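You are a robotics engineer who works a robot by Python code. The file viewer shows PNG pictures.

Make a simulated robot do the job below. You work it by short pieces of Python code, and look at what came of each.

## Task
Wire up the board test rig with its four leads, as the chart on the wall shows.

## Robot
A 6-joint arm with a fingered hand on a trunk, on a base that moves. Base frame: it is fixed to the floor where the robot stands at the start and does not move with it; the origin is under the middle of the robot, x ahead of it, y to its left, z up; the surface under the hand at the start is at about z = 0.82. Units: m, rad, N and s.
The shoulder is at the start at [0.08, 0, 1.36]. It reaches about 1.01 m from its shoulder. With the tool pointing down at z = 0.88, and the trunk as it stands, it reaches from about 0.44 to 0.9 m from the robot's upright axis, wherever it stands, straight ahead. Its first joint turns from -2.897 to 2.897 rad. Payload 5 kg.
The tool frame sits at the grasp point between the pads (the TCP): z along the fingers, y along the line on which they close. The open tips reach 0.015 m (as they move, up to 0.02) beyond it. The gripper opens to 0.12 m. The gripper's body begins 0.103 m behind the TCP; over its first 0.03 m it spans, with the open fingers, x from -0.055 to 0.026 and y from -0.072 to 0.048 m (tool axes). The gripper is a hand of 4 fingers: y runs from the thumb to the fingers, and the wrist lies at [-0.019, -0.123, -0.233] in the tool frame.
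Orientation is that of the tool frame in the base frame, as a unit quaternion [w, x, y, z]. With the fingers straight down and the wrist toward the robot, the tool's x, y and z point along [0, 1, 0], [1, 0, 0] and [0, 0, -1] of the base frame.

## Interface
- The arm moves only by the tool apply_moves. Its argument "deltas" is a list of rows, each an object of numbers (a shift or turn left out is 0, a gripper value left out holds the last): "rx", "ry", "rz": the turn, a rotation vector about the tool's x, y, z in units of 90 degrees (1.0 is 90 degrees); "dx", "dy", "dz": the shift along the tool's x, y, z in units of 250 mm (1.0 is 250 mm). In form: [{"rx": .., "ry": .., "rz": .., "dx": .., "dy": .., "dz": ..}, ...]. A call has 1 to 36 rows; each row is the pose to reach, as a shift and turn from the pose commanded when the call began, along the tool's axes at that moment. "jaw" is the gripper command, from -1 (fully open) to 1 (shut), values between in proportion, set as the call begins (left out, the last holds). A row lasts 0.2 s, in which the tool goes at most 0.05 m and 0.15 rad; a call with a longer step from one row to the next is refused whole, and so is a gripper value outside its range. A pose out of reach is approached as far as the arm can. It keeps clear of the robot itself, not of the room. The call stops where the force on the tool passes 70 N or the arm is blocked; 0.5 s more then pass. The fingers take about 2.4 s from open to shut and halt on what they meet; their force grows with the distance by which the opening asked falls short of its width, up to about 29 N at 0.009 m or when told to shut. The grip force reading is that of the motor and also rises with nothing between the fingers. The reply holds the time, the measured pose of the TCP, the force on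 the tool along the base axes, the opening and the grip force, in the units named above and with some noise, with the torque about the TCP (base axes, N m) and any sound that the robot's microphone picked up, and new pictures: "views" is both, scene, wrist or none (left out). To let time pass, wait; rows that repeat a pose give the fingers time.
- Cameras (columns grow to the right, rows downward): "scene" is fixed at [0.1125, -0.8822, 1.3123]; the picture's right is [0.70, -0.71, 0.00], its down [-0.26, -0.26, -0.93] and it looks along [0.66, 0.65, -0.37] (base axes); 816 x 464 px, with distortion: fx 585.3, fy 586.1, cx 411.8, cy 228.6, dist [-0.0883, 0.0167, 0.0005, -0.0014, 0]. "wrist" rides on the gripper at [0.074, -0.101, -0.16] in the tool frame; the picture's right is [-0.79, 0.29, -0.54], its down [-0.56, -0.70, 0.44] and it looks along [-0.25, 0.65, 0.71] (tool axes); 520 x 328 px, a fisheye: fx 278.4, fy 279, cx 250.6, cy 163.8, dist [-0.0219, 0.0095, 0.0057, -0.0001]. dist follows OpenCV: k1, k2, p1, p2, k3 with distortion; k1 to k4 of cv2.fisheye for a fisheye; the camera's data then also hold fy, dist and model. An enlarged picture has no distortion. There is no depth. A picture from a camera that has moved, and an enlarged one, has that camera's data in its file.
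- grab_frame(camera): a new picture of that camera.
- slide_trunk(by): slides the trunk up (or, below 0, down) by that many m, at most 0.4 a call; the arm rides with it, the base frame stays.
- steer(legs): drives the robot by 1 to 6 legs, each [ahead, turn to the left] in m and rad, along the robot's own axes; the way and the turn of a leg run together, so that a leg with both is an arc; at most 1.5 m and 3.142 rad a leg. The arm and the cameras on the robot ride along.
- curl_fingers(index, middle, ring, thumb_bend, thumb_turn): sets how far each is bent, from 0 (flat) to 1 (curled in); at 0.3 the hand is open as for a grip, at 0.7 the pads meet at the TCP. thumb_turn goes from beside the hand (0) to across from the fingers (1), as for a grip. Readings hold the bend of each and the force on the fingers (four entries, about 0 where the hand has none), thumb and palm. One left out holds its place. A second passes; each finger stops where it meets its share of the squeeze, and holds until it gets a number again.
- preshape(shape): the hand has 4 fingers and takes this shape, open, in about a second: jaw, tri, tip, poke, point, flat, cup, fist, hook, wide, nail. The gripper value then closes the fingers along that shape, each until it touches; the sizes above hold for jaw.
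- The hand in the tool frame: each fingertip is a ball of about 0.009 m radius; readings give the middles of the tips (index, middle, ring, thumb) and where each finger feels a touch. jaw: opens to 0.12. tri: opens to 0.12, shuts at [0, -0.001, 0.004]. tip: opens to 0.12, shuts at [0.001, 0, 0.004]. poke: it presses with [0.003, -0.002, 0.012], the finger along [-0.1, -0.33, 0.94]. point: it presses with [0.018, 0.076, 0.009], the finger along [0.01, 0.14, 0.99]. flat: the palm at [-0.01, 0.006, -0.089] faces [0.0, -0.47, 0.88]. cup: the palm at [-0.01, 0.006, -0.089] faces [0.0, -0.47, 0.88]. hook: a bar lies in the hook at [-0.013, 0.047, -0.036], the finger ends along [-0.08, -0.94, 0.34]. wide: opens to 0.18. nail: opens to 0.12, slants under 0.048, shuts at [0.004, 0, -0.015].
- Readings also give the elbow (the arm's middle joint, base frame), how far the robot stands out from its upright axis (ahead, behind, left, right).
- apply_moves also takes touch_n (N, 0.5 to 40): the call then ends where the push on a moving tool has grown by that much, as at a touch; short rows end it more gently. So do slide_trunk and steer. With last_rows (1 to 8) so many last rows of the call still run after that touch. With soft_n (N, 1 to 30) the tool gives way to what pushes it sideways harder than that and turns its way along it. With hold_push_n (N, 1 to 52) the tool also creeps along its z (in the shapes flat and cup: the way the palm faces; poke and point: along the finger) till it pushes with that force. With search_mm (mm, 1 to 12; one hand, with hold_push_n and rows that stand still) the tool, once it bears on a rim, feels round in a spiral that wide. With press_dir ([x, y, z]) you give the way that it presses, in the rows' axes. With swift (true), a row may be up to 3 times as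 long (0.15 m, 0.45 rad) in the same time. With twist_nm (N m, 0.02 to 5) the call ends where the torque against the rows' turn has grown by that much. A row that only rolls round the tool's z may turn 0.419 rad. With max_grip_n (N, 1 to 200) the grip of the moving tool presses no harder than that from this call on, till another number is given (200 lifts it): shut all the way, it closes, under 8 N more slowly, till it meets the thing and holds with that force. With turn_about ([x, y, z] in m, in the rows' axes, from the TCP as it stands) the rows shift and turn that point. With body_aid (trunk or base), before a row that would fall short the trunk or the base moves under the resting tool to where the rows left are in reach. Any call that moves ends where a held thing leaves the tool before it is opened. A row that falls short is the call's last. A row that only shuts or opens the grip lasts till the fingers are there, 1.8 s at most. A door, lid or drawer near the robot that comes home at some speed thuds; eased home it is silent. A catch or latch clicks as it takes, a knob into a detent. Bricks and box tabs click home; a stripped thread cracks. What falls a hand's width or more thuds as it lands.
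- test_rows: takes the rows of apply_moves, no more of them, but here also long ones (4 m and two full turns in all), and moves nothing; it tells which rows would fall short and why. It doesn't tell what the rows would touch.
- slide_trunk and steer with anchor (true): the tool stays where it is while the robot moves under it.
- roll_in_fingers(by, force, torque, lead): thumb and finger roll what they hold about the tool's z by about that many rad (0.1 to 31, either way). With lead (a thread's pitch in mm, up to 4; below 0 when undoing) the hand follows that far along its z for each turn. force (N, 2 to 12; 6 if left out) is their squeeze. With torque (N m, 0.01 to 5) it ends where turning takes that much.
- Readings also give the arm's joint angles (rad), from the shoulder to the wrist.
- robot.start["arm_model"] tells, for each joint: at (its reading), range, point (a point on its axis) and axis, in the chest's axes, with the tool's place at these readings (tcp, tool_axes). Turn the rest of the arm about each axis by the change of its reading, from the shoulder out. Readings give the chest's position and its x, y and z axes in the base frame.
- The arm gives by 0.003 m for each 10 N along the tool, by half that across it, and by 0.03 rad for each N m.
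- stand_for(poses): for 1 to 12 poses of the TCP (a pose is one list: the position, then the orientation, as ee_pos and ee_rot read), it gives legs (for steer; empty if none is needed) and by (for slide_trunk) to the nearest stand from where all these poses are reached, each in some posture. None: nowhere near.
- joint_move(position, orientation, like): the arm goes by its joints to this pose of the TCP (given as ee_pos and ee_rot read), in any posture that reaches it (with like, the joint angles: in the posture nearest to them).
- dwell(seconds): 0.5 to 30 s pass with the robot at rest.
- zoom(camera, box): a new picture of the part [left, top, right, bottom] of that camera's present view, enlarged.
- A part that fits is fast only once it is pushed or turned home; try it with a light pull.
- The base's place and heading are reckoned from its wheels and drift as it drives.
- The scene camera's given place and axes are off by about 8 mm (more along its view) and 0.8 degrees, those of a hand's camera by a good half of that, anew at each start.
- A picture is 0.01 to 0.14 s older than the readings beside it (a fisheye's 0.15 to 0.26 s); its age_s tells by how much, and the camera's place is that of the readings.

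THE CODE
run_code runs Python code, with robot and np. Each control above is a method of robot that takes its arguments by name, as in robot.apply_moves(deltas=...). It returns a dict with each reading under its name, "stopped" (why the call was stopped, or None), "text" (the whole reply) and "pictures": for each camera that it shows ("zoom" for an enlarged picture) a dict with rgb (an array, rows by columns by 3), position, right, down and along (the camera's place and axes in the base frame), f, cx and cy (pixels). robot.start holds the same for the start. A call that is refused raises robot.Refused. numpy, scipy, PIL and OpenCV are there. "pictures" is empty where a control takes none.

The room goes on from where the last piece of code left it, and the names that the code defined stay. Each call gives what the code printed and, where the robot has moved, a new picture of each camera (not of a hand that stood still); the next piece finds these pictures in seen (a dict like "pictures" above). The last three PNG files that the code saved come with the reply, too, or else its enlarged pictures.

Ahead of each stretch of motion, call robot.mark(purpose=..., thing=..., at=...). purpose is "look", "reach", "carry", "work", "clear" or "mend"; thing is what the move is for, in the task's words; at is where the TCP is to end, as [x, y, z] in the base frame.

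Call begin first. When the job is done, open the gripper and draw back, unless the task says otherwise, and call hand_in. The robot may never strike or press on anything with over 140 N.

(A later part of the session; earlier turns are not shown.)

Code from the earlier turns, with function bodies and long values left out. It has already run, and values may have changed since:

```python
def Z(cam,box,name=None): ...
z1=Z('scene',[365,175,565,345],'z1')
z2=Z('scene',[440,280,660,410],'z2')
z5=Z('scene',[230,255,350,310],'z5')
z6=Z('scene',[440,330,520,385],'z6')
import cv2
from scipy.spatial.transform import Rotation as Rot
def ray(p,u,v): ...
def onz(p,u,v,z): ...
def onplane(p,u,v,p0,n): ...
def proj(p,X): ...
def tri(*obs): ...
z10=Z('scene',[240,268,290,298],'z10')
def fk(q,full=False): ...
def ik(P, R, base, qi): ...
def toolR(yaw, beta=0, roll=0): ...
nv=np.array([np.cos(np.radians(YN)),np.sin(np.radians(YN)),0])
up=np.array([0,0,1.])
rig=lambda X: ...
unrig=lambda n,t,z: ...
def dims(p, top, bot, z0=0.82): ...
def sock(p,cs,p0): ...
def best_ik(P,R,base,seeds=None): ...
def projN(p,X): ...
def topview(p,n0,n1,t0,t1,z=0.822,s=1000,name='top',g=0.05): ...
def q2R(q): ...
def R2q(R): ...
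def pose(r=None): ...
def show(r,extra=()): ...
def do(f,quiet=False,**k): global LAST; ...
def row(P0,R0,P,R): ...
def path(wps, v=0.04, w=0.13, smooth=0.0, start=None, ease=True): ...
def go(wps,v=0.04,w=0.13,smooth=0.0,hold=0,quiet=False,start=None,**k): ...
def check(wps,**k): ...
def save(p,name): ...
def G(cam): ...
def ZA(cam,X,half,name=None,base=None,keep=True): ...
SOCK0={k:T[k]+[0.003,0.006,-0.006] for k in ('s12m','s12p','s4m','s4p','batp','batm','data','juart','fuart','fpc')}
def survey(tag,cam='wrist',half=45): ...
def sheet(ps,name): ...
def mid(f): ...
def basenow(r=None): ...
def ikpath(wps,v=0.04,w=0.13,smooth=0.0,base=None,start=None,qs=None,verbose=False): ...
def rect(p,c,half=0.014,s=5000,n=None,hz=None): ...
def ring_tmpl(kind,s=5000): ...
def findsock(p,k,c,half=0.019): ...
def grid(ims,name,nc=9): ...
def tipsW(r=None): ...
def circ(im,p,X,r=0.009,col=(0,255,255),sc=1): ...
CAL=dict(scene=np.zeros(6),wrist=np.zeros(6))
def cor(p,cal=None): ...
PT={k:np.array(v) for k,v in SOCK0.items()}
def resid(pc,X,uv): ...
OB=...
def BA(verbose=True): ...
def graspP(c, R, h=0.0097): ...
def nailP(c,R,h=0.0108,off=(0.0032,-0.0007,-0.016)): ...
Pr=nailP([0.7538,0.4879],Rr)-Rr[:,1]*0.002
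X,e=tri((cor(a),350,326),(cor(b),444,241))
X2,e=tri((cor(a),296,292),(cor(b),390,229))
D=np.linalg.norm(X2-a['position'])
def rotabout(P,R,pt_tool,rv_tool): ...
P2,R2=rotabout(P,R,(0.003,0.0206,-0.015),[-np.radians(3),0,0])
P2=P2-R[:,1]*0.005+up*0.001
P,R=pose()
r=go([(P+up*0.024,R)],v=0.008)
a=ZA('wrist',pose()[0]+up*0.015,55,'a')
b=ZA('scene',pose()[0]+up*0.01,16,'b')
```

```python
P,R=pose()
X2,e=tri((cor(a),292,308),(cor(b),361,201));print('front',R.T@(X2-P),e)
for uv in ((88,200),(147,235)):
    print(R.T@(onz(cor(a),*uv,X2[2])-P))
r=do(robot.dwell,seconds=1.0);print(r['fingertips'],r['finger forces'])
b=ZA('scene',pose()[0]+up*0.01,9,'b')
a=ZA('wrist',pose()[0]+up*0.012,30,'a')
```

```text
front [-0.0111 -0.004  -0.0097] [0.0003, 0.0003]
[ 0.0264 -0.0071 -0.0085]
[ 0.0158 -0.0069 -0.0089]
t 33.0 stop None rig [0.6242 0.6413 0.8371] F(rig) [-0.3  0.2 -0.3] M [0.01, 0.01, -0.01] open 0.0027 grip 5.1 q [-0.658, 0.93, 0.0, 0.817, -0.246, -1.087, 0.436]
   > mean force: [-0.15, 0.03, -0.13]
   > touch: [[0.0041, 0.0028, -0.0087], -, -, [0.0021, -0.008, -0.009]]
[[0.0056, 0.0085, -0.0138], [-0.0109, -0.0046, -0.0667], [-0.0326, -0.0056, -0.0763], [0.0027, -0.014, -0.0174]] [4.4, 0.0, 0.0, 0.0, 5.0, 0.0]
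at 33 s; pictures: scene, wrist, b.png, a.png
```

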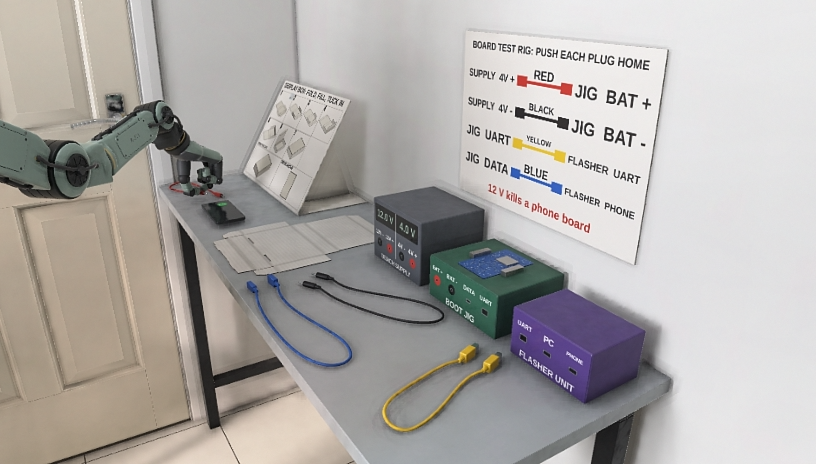

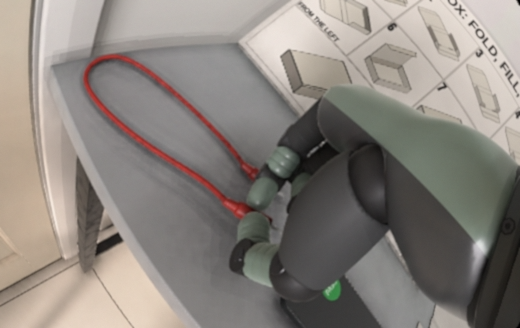

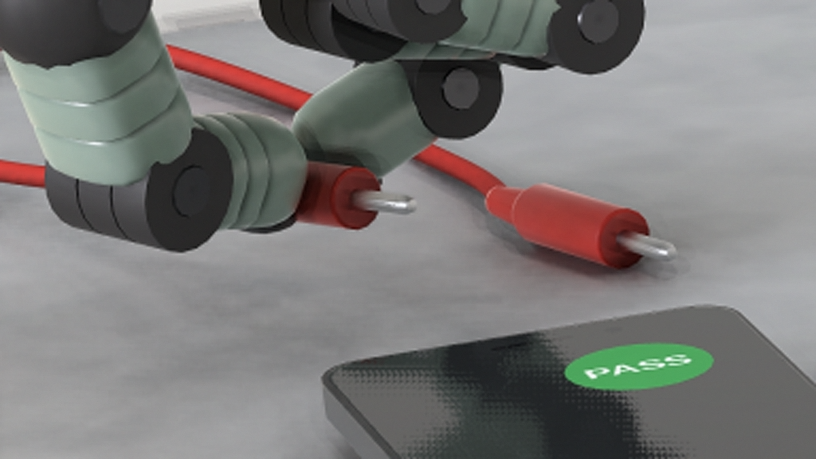

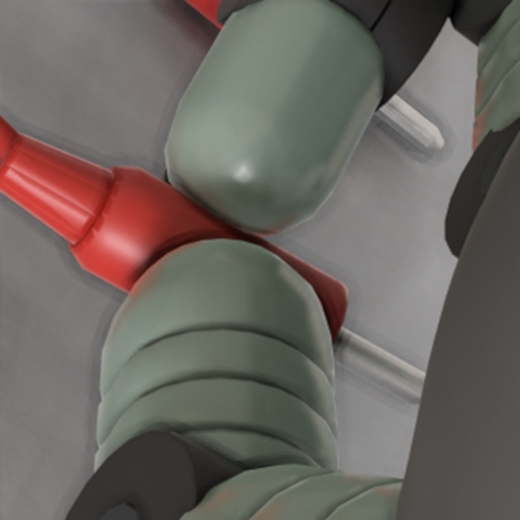

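```python
P,R=pose()
H1=(unrig(0.62,0.63,1.12),toolR(103,8));H2=(unrig(0.61,0.60,1.30),toolR(100,12))
e,_=ikpath([H1,H2],v=0.035)
if e<1e-3:
    r=go([H1],v=0.03);print(r['fingertips'],r['finger forces'])
    b=Z('scene',[110,20,330,230],'b')
```

```text
rows 15 maxerr 0.0000 qmin [-0.65  0.94  0.    0.85 -0.24 -1.81  0.38] qmax [-0.59  1.54  0.    1.05 -0.09 -1.12  0.43] maxstep 0.08
t 35.7 stop None rig [0.6199 0.6287 1.1204] F(rig) [ 0.7  0.2 -0.2] M [-0.02, 0.03, 0.0] open 0.0025 grip 5.2 q [-0.618, 1.244, 0.0, 1.028, -0.127, -1.623, 0.393]
   > touch: [[0.0032, 0.002, -0.0094], -, -, [0.0034, -0.0079, -0.0089]]
   > joints allow a turn about the tool's z of: [0.698, -1.222]
[[0.0063, 0.0086, -0.0146], [-0.0109, -0.0046, -0.0667], [-0.0326, -0.0056, -0.0763], [0.0036, -0.0148, -0.0166]] [4.2, 0.0, 0.0, 0.0, 4.9, 0.0]
at 36 s; pictures: scene, wrist, b.png
```

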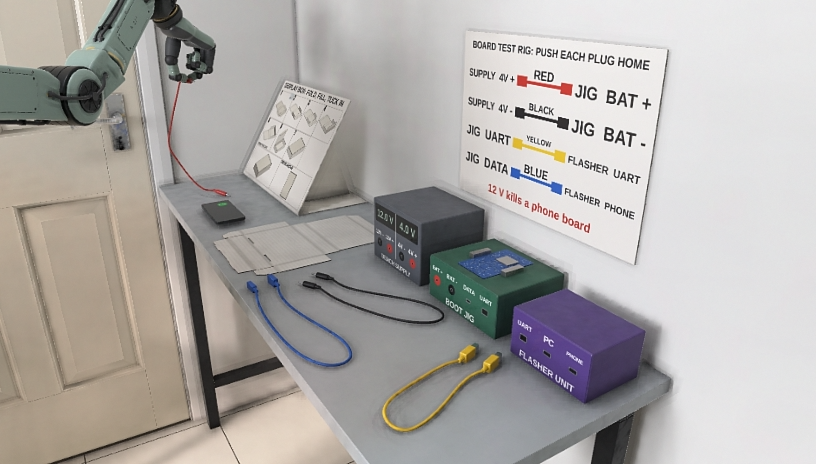

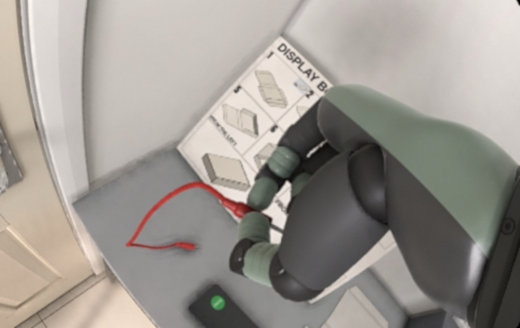

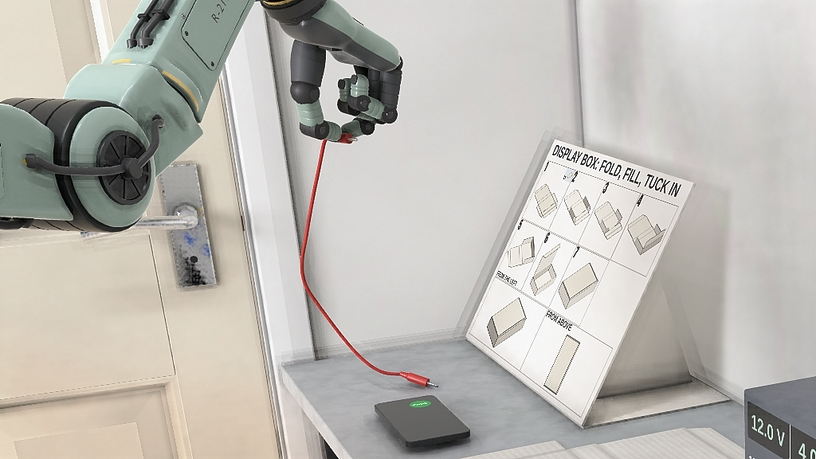

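```python
H2=(unrig(0.615,0.61,1.28),toolR(100,10,-8))
print(H2[1][:,2]@nv)
e,_=ikpath([H2],v=0.03)
if e<1e-3:
    r=go([H2],v=0.025);print(r['fingertips'],r['finger forces'])
    b=Z('scene',[110,0,330,230],'b')
```

```text
0.05868585430462236
rows 7 maxerr 0.0000 qmin [-0.62  1.25  0.    1.04 -0.19 -1.74  0.39] qmax [-0.62  1.42  0.    1.11 -0.13 -1.64  0.39] maxstep 0.04
t 37.9 stop None rig [0.6155 0.6092 1.2778] F(rig) [-0.2  0.1 -0.7] M [0.02, 0.01, 0.0] open 0.0025 grip 5.1 q [-0.625, 1.424, 0.0, 1.103, -0.185, -1.74, 0.387]
   > touch: [[0.0037, 0.0019, -0.0094], -, -, [0.0033, -0.0079, -0.0084]]
   > joints allow a turn about the tool's z of: [0.873, -1.222]
[[0.0063, 0.0086, -0.0146], [-0.0109, -0.0046, -0.0667], [-0.0326, -0.0056, -0.0763], [0.0036, -0.0148, -0.0166]] [4.3, 0.0, 0.0, 0.0, 5.0, 0.1]
at 39 s; pictures: scene, wrist, b.png
```

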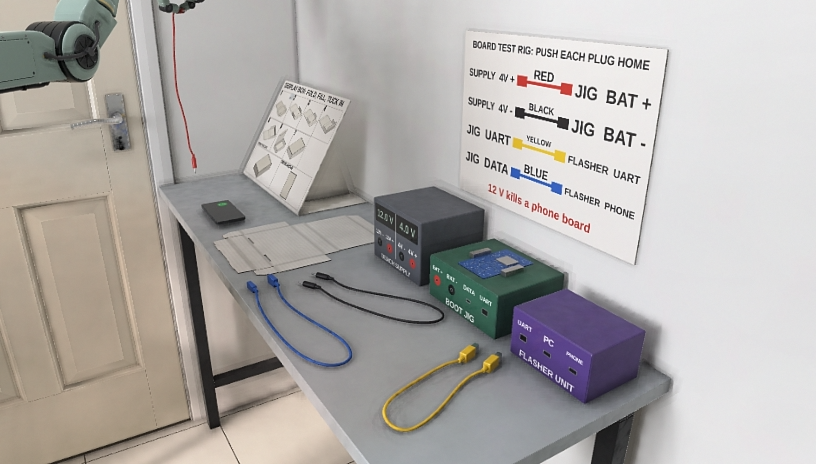

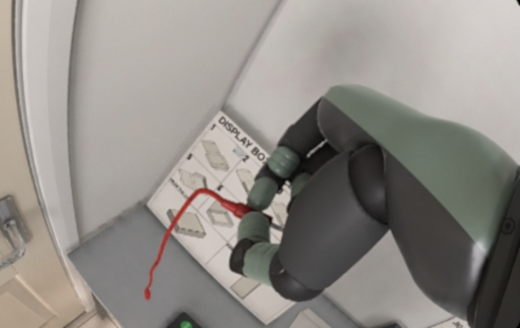

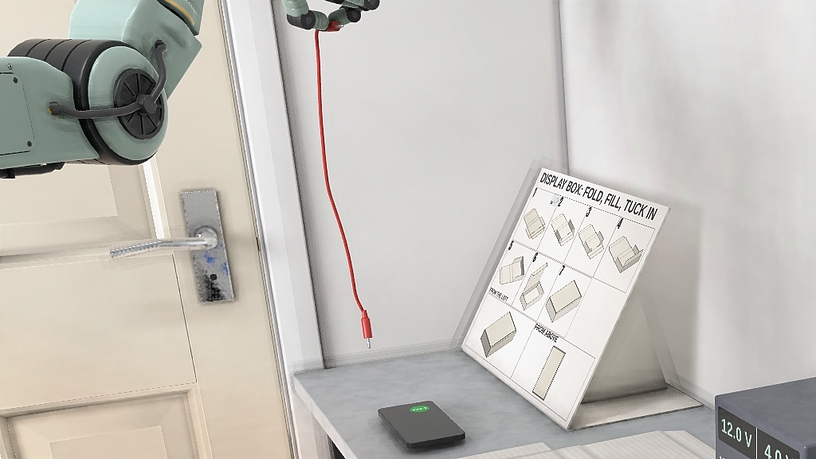

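```python
wv=ZA('wrist',np.array(unrig(0.63,0.66,0.88)),40,'a')
zz=Z('scene',[195,195,400,310]);topview(cor(zz),0.5,0.95,0.0,0.55,z=0.822,s=1500)
print(tri((cor(b),370,347),(cor(seen['wrist']),147,300)))
print(rig(tri((cor(b),370,347),(cor(seen['wrist']),147,300))[0]))
```

```text
(array([0.7438, 0.4906, 0.8969]), [0.0033, 0.0033])
[0.6155 0.6443 0.8969]
at 40 s; pictures: a.png, top.png
```

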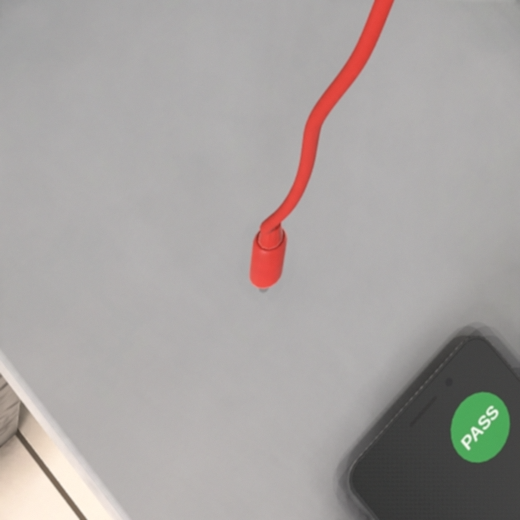

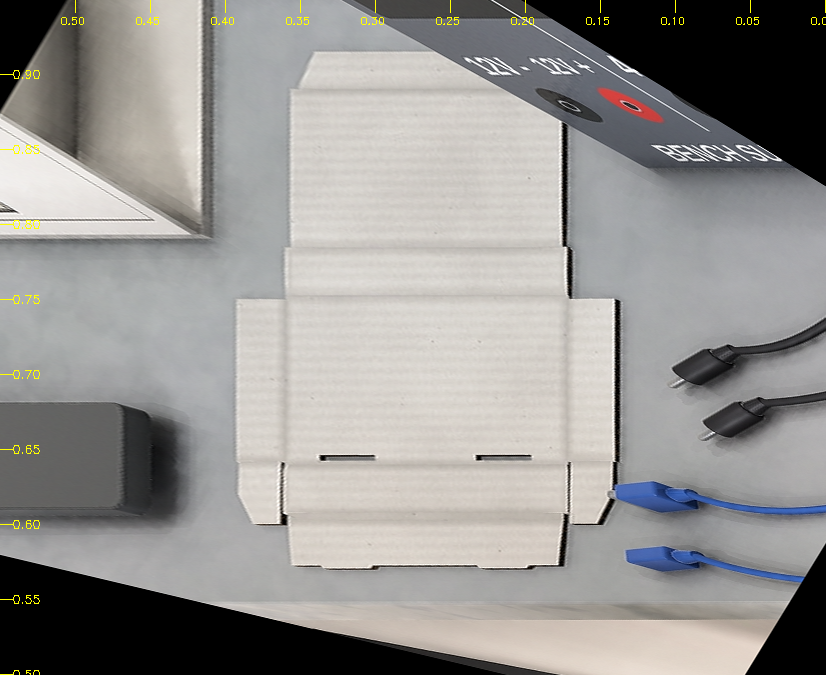

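```python
C1=(unrig(0.69,0.43,1.275),toolR(130,-3,-10))
C2=(unrig(0.795,0.305,1.225),toolR(165,-22,-5))
L1=(unrig(0.785,0.305,1.19),toolR(166,-22,-4))
L2=(unrig(0.66,0.295,1.05),toolR(167,-22,0))
L3=(unrig(0.635,0.25,0.98),toolR(167,-18,0))
L4=(unrig(0.68,0.217,0.90),toolR(167,-8,0))
L5=(unrig(0.725,0.215,0.84),toolR(167,0,-2))
e,Q=ikpath([C1,C2,L1,L2,L3,L4,L5],v=0.03,verbose=True)
```

```text
[0.6207 0.5968 1.2776] [-0.6   1.41  0.    1.14 -0.16 -1.76  0.34] 0.0
[0.6298 0.5748 1.2773] [-0.56  1.39  0.    1.2  -0.1  -1.78  0.25] 0.0
[0.6412 0.5473 1.2768] [-0.51  1.37  0.    1.25 -0.03 -1.81  0.15] 0.0
[0.6527 0.5198 1.2764] [-0.45  1.35  0.    1.29  0.04 -1.83  0.06] 0.0
[0.6641 0.4923 1.276 ] [-0.4   1.34  0.    1.32  0.11 -1.85 -0.04] 0.0
[0.6755 0.4649 1.2755] [-0.34  1.34  0.    1.34  0.19 -1.87 -0.13] 0.0
[0.6869 0.4374 1.2751] [-0.28  1.34  0.    1.35  0.27 -1.88 -0.22] 0.0
[0.7034 0.414  1.2686] [-0.23  1.33  0.    1.33  0.34 -1.87 -0.34] 0.0
[0.7217 0.3922 1.2599] [-0.18  1.33  0.    1.3   0.4  -1.85 -0.48] 0.0
[0.74   0.3704 1.2512] [-0.13  1.33  0.    1.26  0.47 -1.83 -0.62] 0.0
[0.7583 0.3486 1.2425] [-0.08  1.33  0.    1.2   0.52 -1.81 -0.77] 0.0
[0.7767 0.3268 1.2337] [-0.04  1.34  0.    1.14  0.57 -1.8  -0.92] 0.0
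[0.795 0.305 1.225] [-0.    1.36  0.    1.06  0.62 -1.78 -1.09] 0.0
[0.7868 0.305  1.1964] [-0.01  1.29  0.    1.14  0.61 -1.8  -1.1 ] 0.0
[0.7696 0.3038 1.1728] [-0.01  1.21  0.    1.25  0.61 -1.84 -1.08] 0.0
[0.7498 0.3022 1.1506] [-0.02  1.14  0.    1.37  0.6  -1.88 -1.06] 0.0
[0.73   0.3006 1.1284] [-0.03  1.07  0.    1.47  0.59 -1.91 -1.04] 0.0
[0.7102 0.299  1.1063] [-0.04  0.99  0.    1.56  0.59 -1.93 -1.03] 0.0
[0.6904 0.2974 1.0841] [-0.05  0.93  0.    1.65  0.58 -1.95 -1.02] 0.0
[0.6706 0.2958 1.0619] [-0.06  0.86  0.    1.73  0.57 -1.97 -1.02] 0.0
[0.656  0.2878 1.0389] [-0.05  0.8   0.    1.78  0.57 -1.97 -1.02] 0.0
[0.6475 0.2724 1.0149] [-0.03  0.74  0.    1.81  0.59 -1.98 -1.03] 0.0
[0.6389 0.257  0.9909] [-0.    0.69  0.    1.83  0.61 -1.97 -1.05] 0.0
[0.6425 0.2445 0.9667] [ 0.03  0.67  0.    1.79  0.63 -1.96 -1.07] 0.0
[0.6562 0.2344 0.9423] [ 0.06  0.67  0.    1.69  0.64 -1.93 -1.11] 0.0
[0.67   0.2244 0.9178] [ 0.08  0.69  0.    1.57  0.65 -1.9  -1.15] 0.0
[0.6848 0.2168 0.8936] [ 0.1   0.72  0.    1.44  0.66 -1.86 -1.19] 0.0
[0.7027 0.216  0.8698] [ 0.11  0.76  0.    1.26  0.67 -1.81 -1.24] 0.0
[0.717  0.2154 0.8507] [ 0.12  0.82  0.    1.1   0.68 -1.76 -1.29] 0.0
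[0.725 0.215 0.84 ] [ 0.13  0.85  0.    0.99  0.69 -1.72 -1.32] 0.0
rows 30 maxerr 0.0000 qmin [-0.6   0.67  0.    0.99 -0.16 -1.98 -1.32] qmax [ 0.13  1.41  0.    1.83  0.69 -1.72  0.34] maxstep 0.17
at 40 s; pictures: none, as the robot has not moved
```

```python
robot.mark(purpose='carry',thing='red lead',at=L5[0].tolist())
r=go([C1,C2],v=0.025,w=0.1,smooth=2);print(r['fingertips'],r['finger forces'])
b=Z('scene',[200,0,420,270],'b')
```

```text
t 43.4 stop None rig [0.7937 0.3062 1.2241] F(rig) [ 0.2 -1.1  0.6] M [-0.03, -0.03, 0.01] open 0.0025 grip 5.5 q [0.0, 1.353, 0.0, 1.08, 0.62, -1.787, -1.072]
   > touch: [[0.0034, 0.0018, -0.0093], -, -, [0.0029, -0.008, -0.0097]]
   > joints allow a turn about the tool's z of: [2.967, -0.524]
[[0.0063, 0.0086, -0.0146], [-0.0109, -0.0046, -0.0667], [-0.0326, -0.0056, -0.0763], [0.0036, -0.0148, -0.0166]] [4.2, 0.1, 0.0, 0.1, 4.8, 0.0]
at 44 s; pictures: scene, wrist, b.png
```

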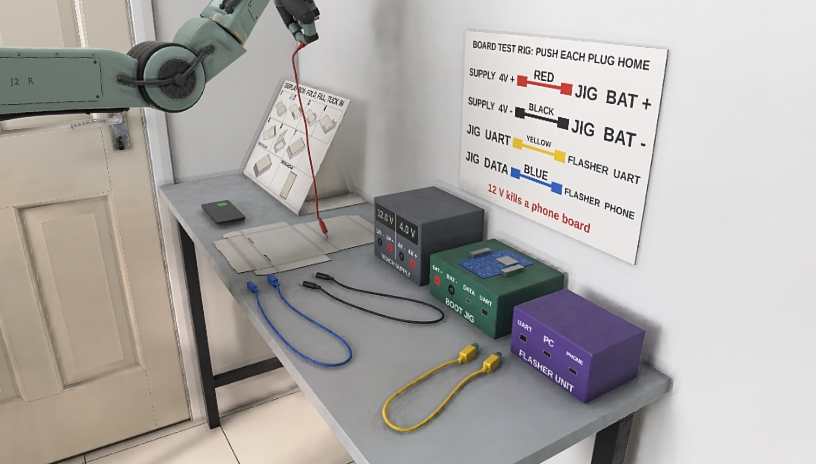

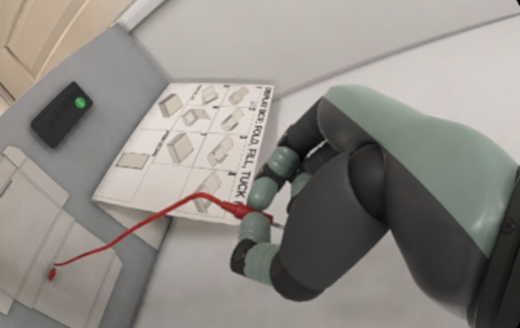

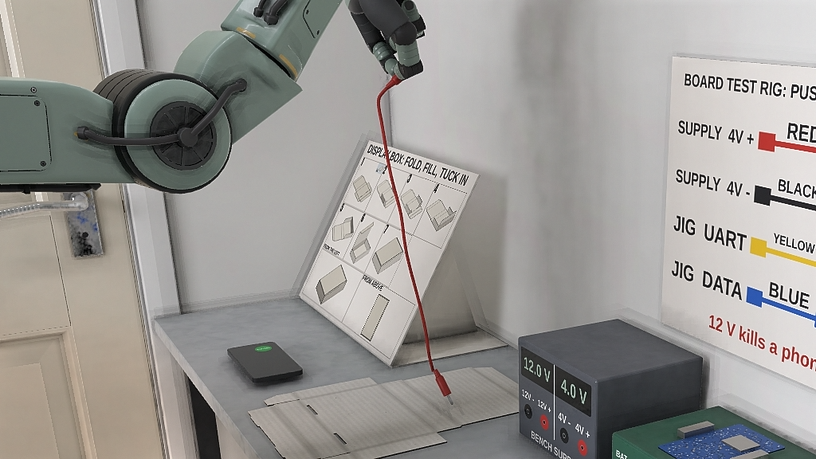

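```python
a=ZA('wrist',unrig(0.77,0.29,0.84),28,'a');b=ZA('scene',unrig(0.77,0.28,0.84),22,'b')
X,e=tri((cor(seen['scene']),327,238),(cor(seen['wrist']),51,279));print(rig(X),e)
print(rig(onz(cor(seen['scene']),327,238,0.823)))
```

```text
[0.791  0.2371 0.827 ] [0.0035, 0.0035]
[0.7909 0.2454 0.823 ]
at 45 s; pictures: a.png, b.png
```

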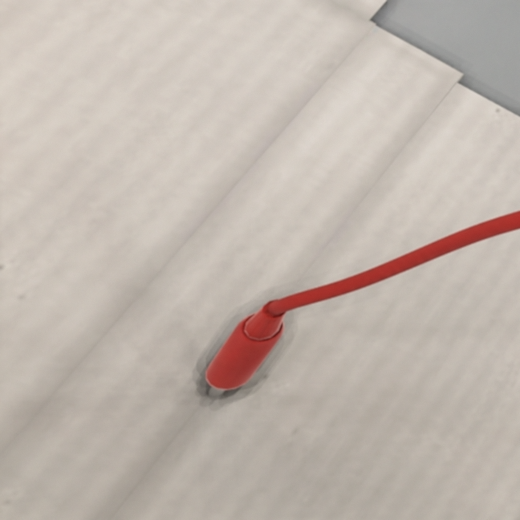

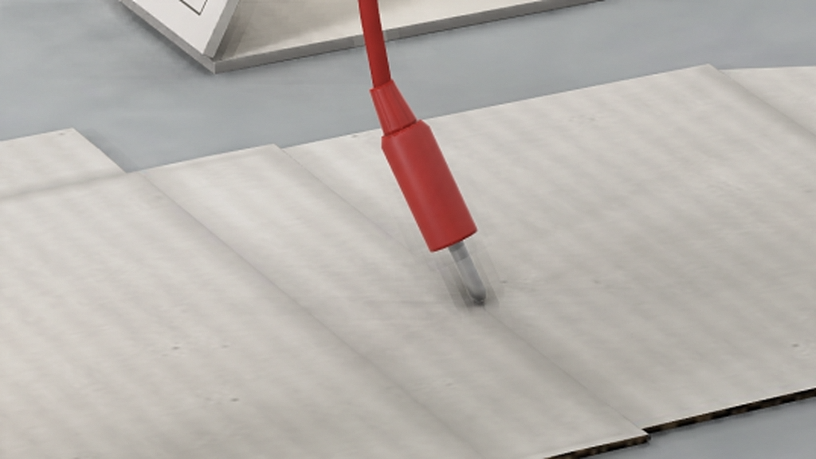

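```python
L1=(unrig(0.745,0.295,1.215),toolR(166,-27,-8))
L2=(unrig(0.645,0.275,1.06),toolR(167,-30,-2))
L3=(unrig(0.64,0.225,0.99),toolR(167,-25,0))
L4=(unrig(0.72,0.197,0.90),toolR(168,-12,0))
L5=(unrig(0.785,0.195,0.835),toolR(169,-2,-2))
e,Q=ikpath([L1,L2,L3,L4,L5,(L5[0]-up*0.025,L5[1])],v=0.028,smooth=1.2)
for hd in (-13,-25): print(best_ik(unrig(0.74,0.27,0.815),toolR(hd,8),basenow()))
if e<1e-3:
    r=go([L1,L2,L3,L4,L5],v=0.028,w=0.1,smooth=1.2);print(r['fingertips'],r['finger forces'])
    b=Z('scene',[200,170,400,300],'b');topview(cor(b),0.5,0.95,0.0,0.55,z=0.826,s=1500)
```

```text
rows 22 maxerr 0.0030 qmin [-0.03  0.64  0.    0.21  0.58 -1.95 -1.68] qmax [ 0.16  1.3   0.    1.95  0.69 -1.38 -1.  ] maxstep 0.44
(array([-0.3258,  1.0904,  0.    ,  0.4283, -0.6185, -1.7518,  2.1288]), np.float64(3.228179883125857e-12))
(array([-0.3157,  1.1996,  0.    ,  0.208 , -0.5511, -1.7341,  2.3615]), np.float64(0.016091976503068914))
at 45 s; pictures: none, as the robot has not moved
```

```python
for n_ in (0.73,0.745,0.76):
    print(n_,best_ik(unrig(n_,0.2,0.812),toolR(169,-2,-2),basenow(),[(0.6,-1.5,-1.5)]),best_ik(unrig(n_,0.2,0.812),toolR(-11,8),basenow()))
L1=(unrig(0.735,0.295,1.212),toolR(166,-27,-8))
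L2=(unrig(0.63,0.285,1.06),toolR(167,-32,-2))
L3=(unrig(0.615,0.235,0.99),toolR(167,-28,0))
L4=(unrig(0.68,0.205,0.90),toolR(168,-13,0))
L5=(unrig(0.738,0.203,0.835),toolR(169,-2,-2))
e,Q=ikpath([L1,L2,L3,L4,L5,(L5[0]-up*0.025,L5[1])],v=0.028,smooth=1.2)
if e<1e-3:
    robot.mark(purpose='carry',thing='red lead',at=L5[0].tolist())
    r=go([L1,L2,L3,L4,L5],v=0.028,w=0.1,smooth=1.2);print(r['fingertips'],r['finger forces'])
    b=Z('scene',[200,170,400,300],'b');topview(cor(b),0.5,0.95,0.0,0.55,z=0.826,s=1500)
```

```text
0.73 (array([ 0.1481,  0.8392,  0.    ,  0.936 ,  0.6828, -1.6744, -1.4289]), np.float64(2.622515715888881e-09)) (array([-0.2453,  0.8362,  0.    ,  0.9387, -0.6726, -1.8875,  1.875 ]), np.float64(1.6716696150868992e-10))
0.745 (array([ 0.1498,  0.898 ,  0.    ,  0.8193,  0.68  , -1.6305, -1.4668]), np.float64(1.4403935460868074e-12)) (array([-0.2354,  0.8883,  0.    ,  0.8357, -0.6636, -1.8414,  1.8999]), np.float64(7.0987919259768e-11))
0.76 (array([ 0.1514,  0.9693,  0.    ,  0.675 ,  0.6787, -1.5747, -1.5139]), np.float64(1.2602317930865914e-14)) (array([-0.2258,  0.9497,  0.    ,  0.7118, -0.6548, -1.7863,  1.9316]), np.float64(7.770698852384759e-12))
rows 22 maxerr 0.0000 qmin [-0.06  0.58  0.    0.87  0.54 -1.95 -1.45] qmax [ 0.14  1.31  0.    2.05  0.68 -1.64 -0.98] maxstep 0.20
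t 49.2 stop None rig [0.738  0.201  0.8345] F(rig) [-0.3 -1.2  0.2] M [0.01, 0.0, 0.02] open 0.0024 grip 5.1 q [0.148, 0.887, 0.0, 0.911, 0.688, -1.696, -1.415]
   > touch: [[0.0032, 0.0017, -0.0091], -, -, [0.0013, -0.0078, -0.0074]]
   > joints allow a turn about the tool's z of: [3.316, -0.349]
[[0.0063, 0.0086, -0.0146], [-0.0109, -0.0046, -0.0667], [-0.0326, -0.0056, -0.0763], [0.0029, -0.0148, -0.017]] [5.7, 0.0, 0.0, 0.0, 4.9, 0.0]
at 49 s; pictures: scene, wrist, b.png, top.png
```

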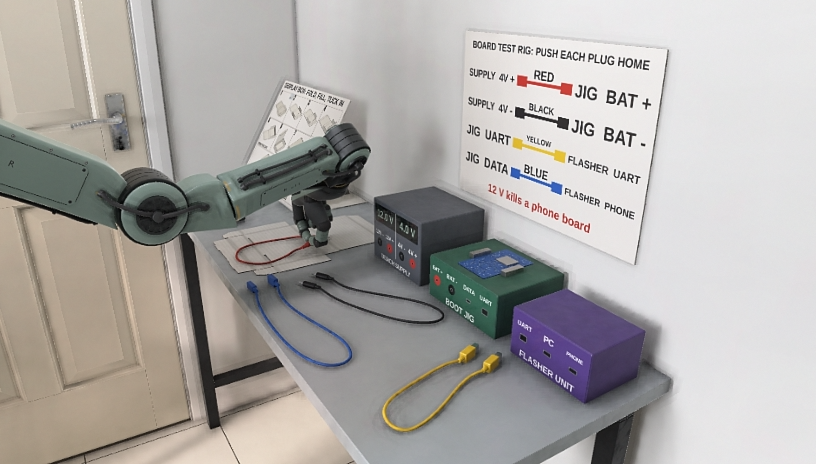

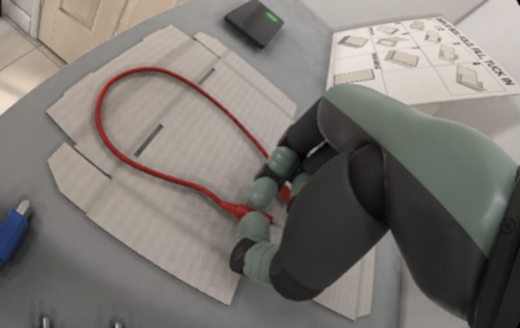

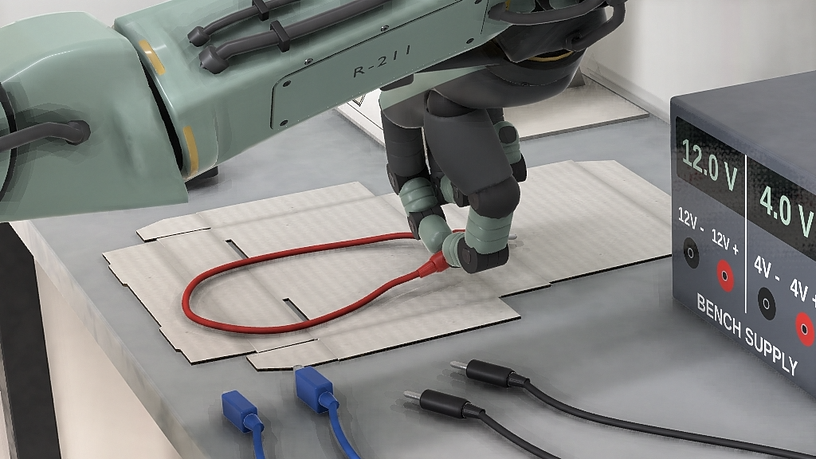

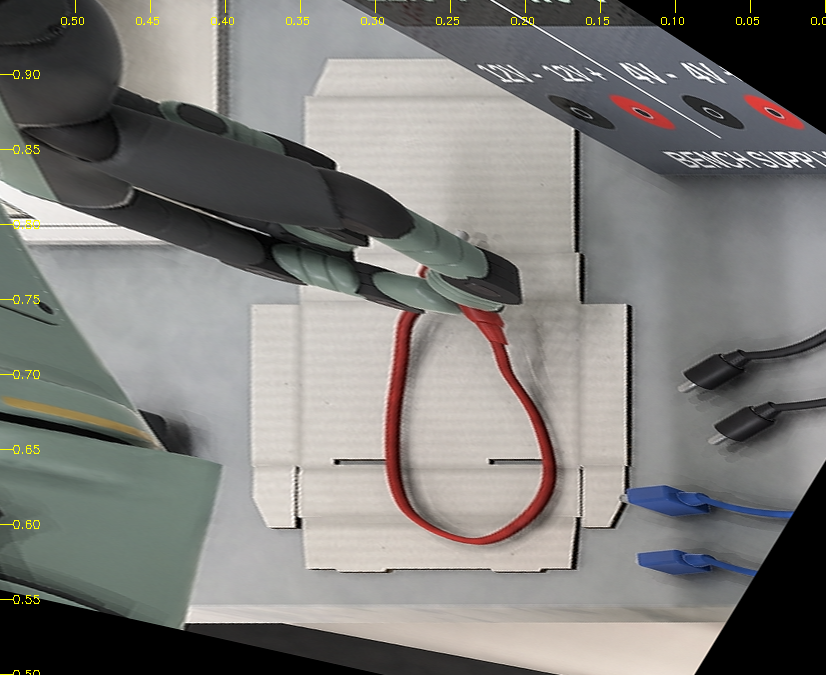

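```python
Rl=toolR(170,-7,-2)
r=go([(unrig(0.728,0.194,0.824),Rl),(unrig(0.728,0.194,0.811),Rl)],v=0.005,touch_n=1.5)
robot.mark(purpose='clear',thing='red lead',at=unrig(0.72,0.17,0.90).tolist())
P,R=pose()
r=do(robot.apply_moves,deltas=[row(P,R,P+up*0.0005,R)],jaw=0.6);print(r['fingertips'],r['finger forces'])
a=ZA('wrist',pose()[0]+up*0.012,60,'a')
```

```text
t 51.0 stop stopped in row 7: the force on the tool changed by as much as was asked; the commanded pose now lies on the row's line, as far along as the tool got rig [0.728  0.1939 0.8207] F(rig) [-0.  -0.7  0.5] M [-0.02, 0.02, -0.01] open 0.0026 grip 5.2 q [0.155, 0.773, 0.0, 1.096, 0.681, -1.691, -1.44]
   > touch: [[0.0045, 0.0023, -0.0106], -, -, [0.0024, -0.0069, -0.0093]]
   > joints allow a turn about the tool's z of: [3.665, -0.698]
   > stopped in row 7: the force on the tool changed by as much as was asked; the commanded pose now lies on the row's line, as far along as the tool got
t 52.7 stop None rig [0.7287 0.1944 0.8223] F(rig) [0.2 0.3 0.2] M [-0.01, 0.0, 0.02] open 0.025 grip 0.1 q [0.155, 0.773, 0.0, 1.098, 0.681, -1.691, -1.44]
   > joints allow a turn about the tool's z of: [3.665, -0.698]
[[0.0045, 0.0226, -0.015], [-0.0106, -0.0047, -0.0555], [-0.0328, -0.0075, -0.0664], [0.0039, -0.0229, -0.0166]] [0.1, 0.0, 0.0, 0.0, 0.0, 0.0]
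at 53 s; pictures: scene, wrist, a.png
```

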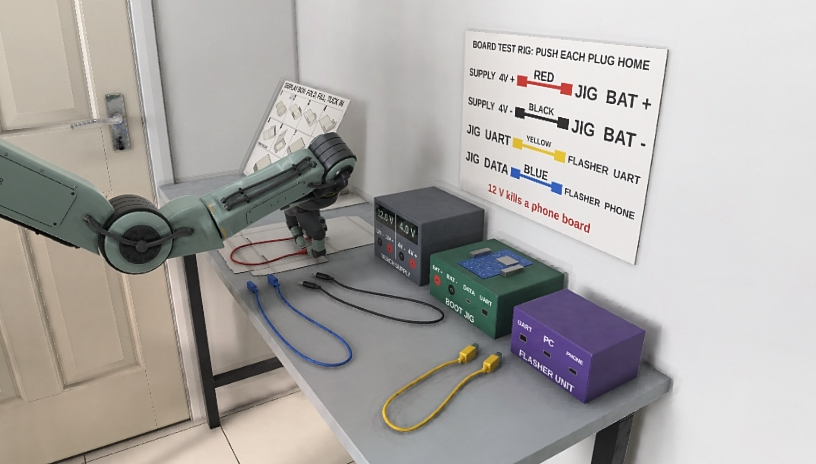

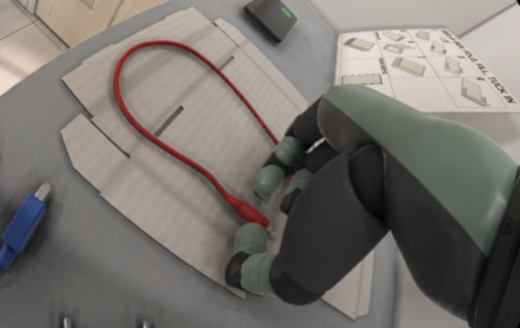

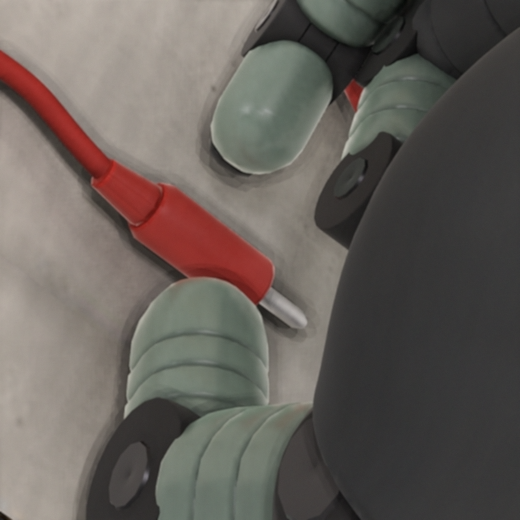

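```python
P,R=pose()
W1=(P+up*0.05,R);W2=(unrig(0.70,0.06,0.93),toolR(120,0,-3));W3=(unrig(0.70,-0.14,0.93),toolR(55,6));W4=(unrig(0.755,-0.245,0.90),toolR(7,10))
e,Q=ikpath([W1,W2,W3,W4],v=0.035,smooth=1)
if e<1e-3:
    robot.mark(purpose='reach',thing='yellow lead plug',at=unrig(0.775,-0.25,0.84).tolist())
    r=go([W1,W2],v=0.035,smooth=1,jaw=0.6)
    E=survey('E');wE=G('wrist');save(wE,'wE')
    eb=ZA('wrist',unrig(0.60,0.11,0.828),45,'eb');ek=ZA('wrist',unrig(0.69,0.07,0.828),45,'ek')
    r=go([W3],v=0.035,jaw=0.1);print(r['fingertips'])
    F=survey('F');wF=G('wrist');sheet(E+F,'EF');sheet([eb,ek],'ebk')
```

```text
rows 25 maxerr 0.0000 qmin [ 0.15  0.57  0.    1.12 -0.42 -1.81 -1.42] qmax [ 0.52  0.8   0.    1.84  0.69 -1.61  0.87] maxstep 0.12
t 55.1 stop None rig [0.6988 0.0597 0.9295] F(rig) [-0.2  0.4  0.2] M [0.0, 0.0, 0.0] open 0.0249 grip 0.0 q [0.347, 0.623, 0.0, 1.726, 0.534, -1.81, -0.597]
   > joints allow a turn about the tool's z of: [1.745, -0.698]
t 57.8 stop None rig [ 0.7024 -0.1404  0.9319] F(rig) [ 0.6 -0.6  0.7] M [0.0, 0.02, -0.03] open 0.0535 grip 0.1 q [0.524, 0.592, 0.0, 1.812, 0.026, -1.754, 0.134]
   > joints allow a turn about the tool's z of: [0.873, -1.571]
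[[0.0009, 0.0354, -0.0097], [-0.0106, -0.0047, -0.0555], [-0.0328, -0.0075, -0.0664], [0.0011, -0.038, -0.0104]]
at 58 s; pictures: scene, wrist, eb.png, ek.png, ebk.png
```

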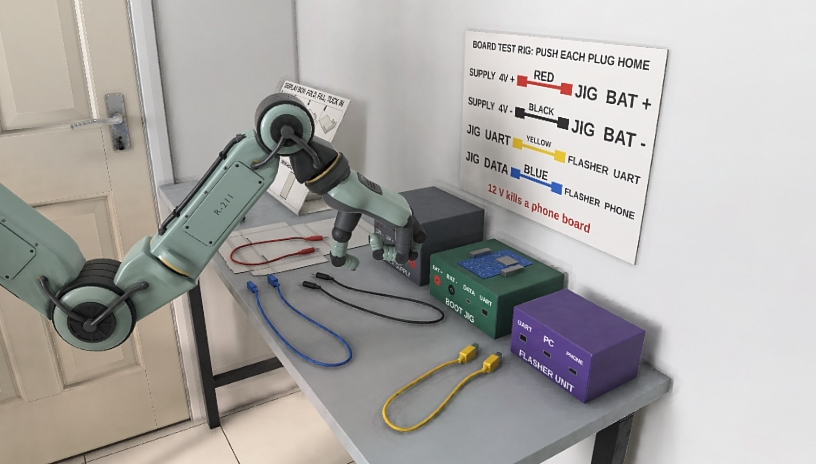

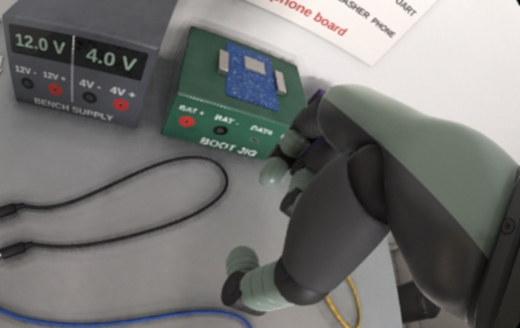

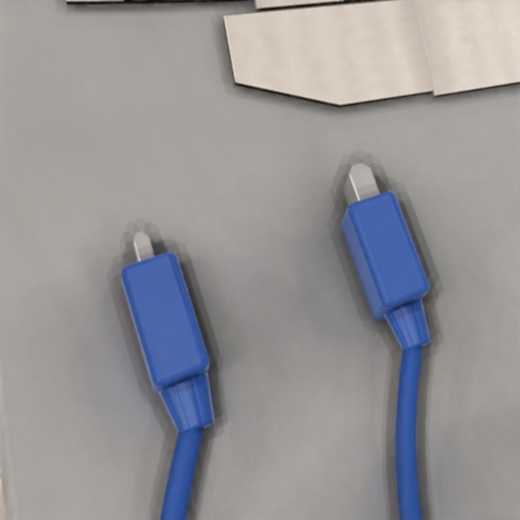

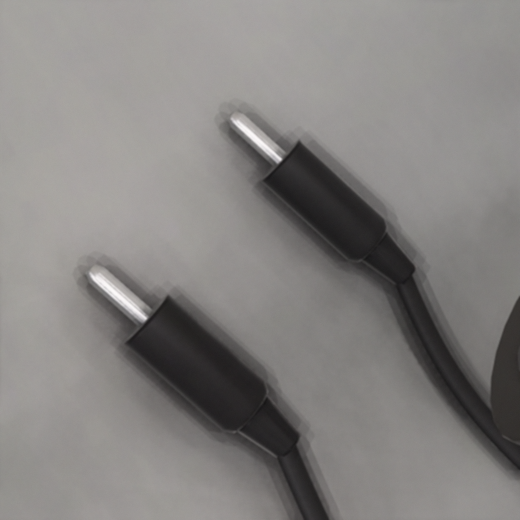

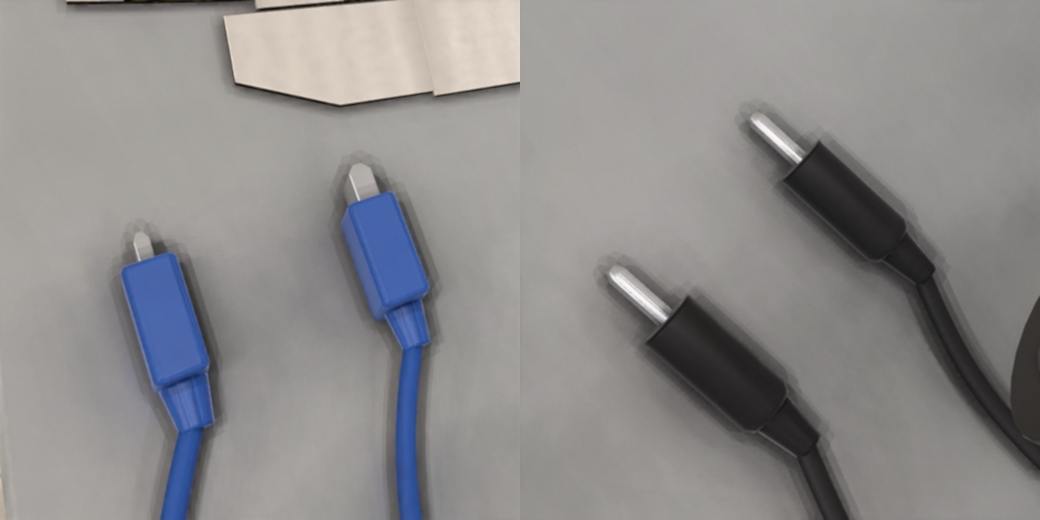

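```python
def addviews(ps,thr=0.7,showit=None):
    ims=[]
    for p in ps:
        pc=cor(p)
        for k in SOCK0:
            u,v=proj(pc,PT[k]);H,Wd=p['rgb'].shape[:2]
            if not(15<u<Wd-15 and 15<v<H-15): continue
            uv,sc,im=findsock(pc,k,PT[k],0.013)
            cv2.putText(im,'%s %.2f'%(k,sc),(2,12),0,0.45,(255,255,0));ims.append(im)
            if sc>thr: OB.append((p,k,uv,0.0003))
    if showit and ims: grid(ims,showit)
addviews(E+F,showit='g')
OB+=[(ek,'k1tip',(94,269),0.0005),(z5,'k1tip',(466,224),0.0005),(ek,'k2tip',(234,116),0.0005),(z5,'k2tip',(556,167),0.0005)]
for p in (z1,z2,z5,z6,z10): p['cam']='scene'
BA()
e,Q=ikpath([W4],v=0.035)
r=go([W4],v=0.03,jaw=-0.35);print(r['fingertips'])
Gv=survey('G');ya=ZA('wrist',unrig(0.78,-0.285,0.828),45,'ya')
```

```text
scene [ 0.007   0.0007 -0.001  -0.0042  0.0038 -0.0061] [0.002  0.0027 0.0027 0.0028 0.0018 0.0031]
wrist [-0.0026  0.0009  0.0002 -0.0086  0.0078  0.0008] [0.0007 0.0008 0.0008 0.0024 0.002  0.001 ]
rms 0.37 max 1.0 known [1.4 1.4 1.  1.2 1.3]
batm [ 0.8369 -0.1456  0.8576] [0.0008 0.0006 0.001 ]
batp [ 0.8369 -0.1036  0.8576] [0.0008 0.0006 0.001 ]
data [ 0.8368 -0.1916  0.8577] [0.0009 0.0006 0.001 ]
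fpc [ 0.8367 -0.3696  0.8577] [0.001  0.0009 0.0011]
fuart [ 0.8368 -0.3216  0.8577] [0.0009 0.0008 0.0011]
juart [ 0.8368 -0.2336  0.8577] [0.0009 0.0007 0.001 ]
k1tip [0.6529 0.0729 0.827 ] [0.001  0.0009 0.0011]
k2tip [0.6876 0.0926 0.8269] [0.0011 0.0009 0.0011]
phone [ 0.8367 -0.4175  0.8577] [0.001  0.001  0.0011]
r1boot [0.6181 0.6639 0.8273] [0.0009 0.0008 0.0011]
r1tip [0.6363 0.6176 0.826 ] [0.0008 0.0008 0.0009]
s12m [0.8367 0.0946 0.8578] [0.0009 0.0009 0.001 ]
s12p [0.8367 0.0569 0.8578] [0.0009 0.0008 0.001 ]
s4m [0.8368 0.0131 0.8577] [0.0008 0.0007 0.001 ]
s4p [ 0.8368 -0.0249  0.8578] [0.0008 0.0007 0.001 ]
rows 8 maxerr 0.0000 qmin [ 0.51  0.59  0.    1.43 -0.42 -1.73  0.18] qmax [ 0.52  0.72  0.    1.79 -0.01 -1.61  0.87] maxstep 0.12
t 59.8 stop None rig [ 0.7535 -0.2445  0.9012] F(rig) [-0.3  0.3 -0.6] M [-0.01, -0.02, 0.0] open 0.0841 grip 0.0 q [0.506, 0.721, 0.0, 1.435, -0.417, -1.62, 0.86]
   > joints allow a turn about the tool's z of: [1.222, -2.443]
[[0.0003, 0.0494, 0.0046], [-0.0106, -0.0047, -0.0555], [-0.0328, -0.0075, -0.0664], [0.0002, -0.051, 0.0038]]
at 60 s; pictures: scene, wrist, g.png, ya.png
```

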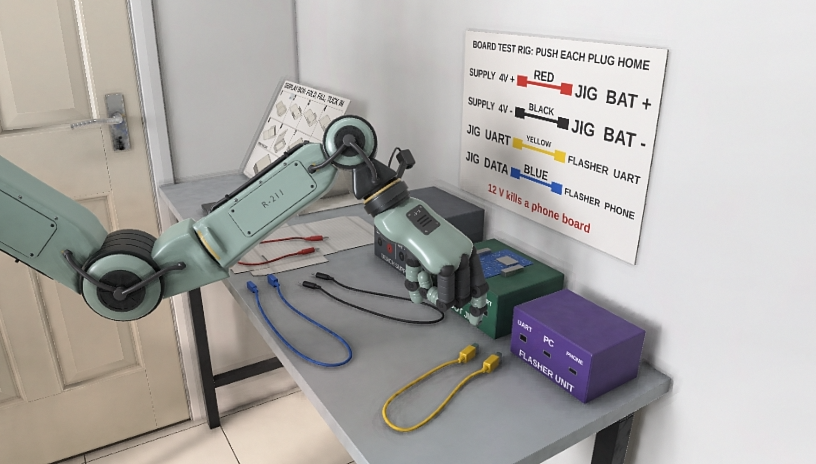

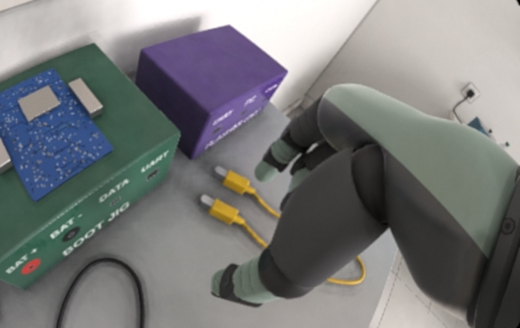

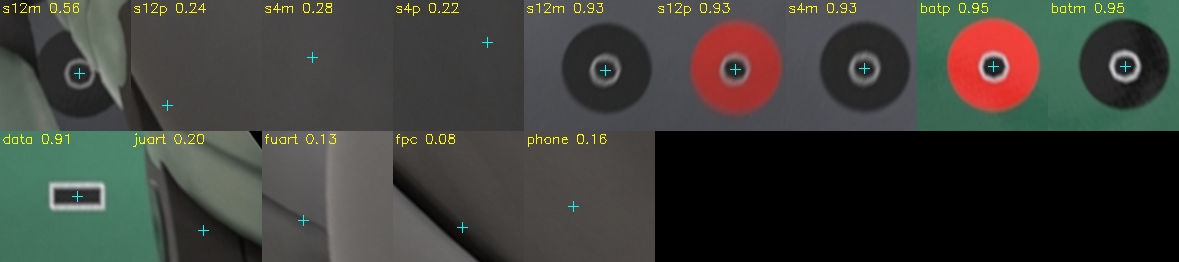

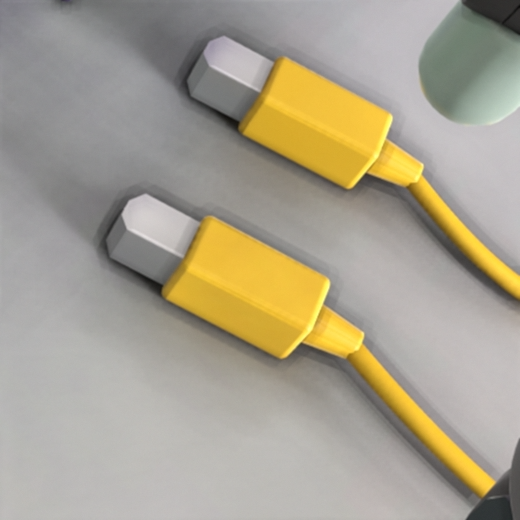

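```python
addviews(Gv,showit='g');BA(False)
def sem(p,col):
    hsv=cv2.cvtColor(p['rgb'],cv2.COLOR_RGB2HSV).astype(int);h,s,v=hsv[...,0],hsv[...,1],hsv[...,2]
    if col=='yellow': m=(h>14)&(h<35)&(s>110)
    elif col=='blue': m=(h>100)&(h<118)&(s>110)&(v>40)
    elif col=='red': m=((h<8)|(h>172))&(s>100)
    return m
c1=[tri((cor(z6),*a_),(cor(ya),*b_)) for a_,b_ in [((240,184),(308,322)),((296,206),(331,280)),((371,146),(207,215)),((318,125),(185,256))]]
c2=[tri((cor(z6),*a_),(cor(ya),*b_)) for a_,b_ in [((434,264),(376,158)),((494,288),(394,112)),((564,222),(281,56)),((510,202),(262,95))]]
for c in (c1,c2):
    C=np.array([x for x,_ in c]);print(np.array([rig(x) for x in C]),[e for _,e in c])
    a_=(C[2]+C[3]-C[0]-C[1])/2;print('centre',C.mean(0),rig(C.mean(0)),'yaw',np.degrees(np.arctan2(a_[1],a_[0])),'L',np.linalg.norm(a_),'W',np.linalg.norm(C[1]-C[0]))
print(rig(onz(cor(ya),284,360,0.82)),rig(onz(cor(ya),161,293,0.82)))
print(CAL,rig(PT['juart']),rig(PT['fuart']))
hz=ZA('scene',pose()[0]+up*0.03,45,'hz')
```

```text
[[ 0.7624 -0.274   0.8339]
 [ 0.7656 -0.2843  0.8337]
 [ 0.7893 -0.2759  0.8333]
 [ 0.7858 -0.2661  0.8338]] [[0.0012, 0.0012], [0.0001, 0.0001], [0.0003, 0.0003], [0.0011, 0.0011]]
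centre [ 0.6948 -0.4413  0.8337] [ 0.7758 -0.2751  0.8337] yaw 6.164149500672157 L 0.024875225026199817 W 0.010797313844325909
[[ 0.7754 -0.3108  0.8338]
 [ 0.7795 -0.322   0.834 ]
 [ 0.8028 -0.3128  0.8336]
 [ 0.7992 -0.3029  0.8335]] [[0.0004, 0.0004], [0.0004, 0.0004], [0.0002, 0.0002], [0.0005, 0.0005]]
centre [ 0.6996 -0.4804  0.8337] [ 0.7892 -0.3121  0.8337] yaw 7.160120794131086 L 0.02501704562701098 W 0.011835909971703747
[ 0.7618 -0.2739  0.82  ] [ 0.7861 -0.2659  0.82  ]
{'scene': array([ 0.0073,  0.0008, -0.0022, -0.0038,  0.0044, -0.0076]), 'wrist': array([-0.0024,  0.0014,  0.0011, -0.0054,  0.0081,  0.0004])} [ 0.8385 -0.2333  0.8573] [ 0.8387 -0.3213  0.8572]
at 60 s; pictures: g.png, hz.png
```

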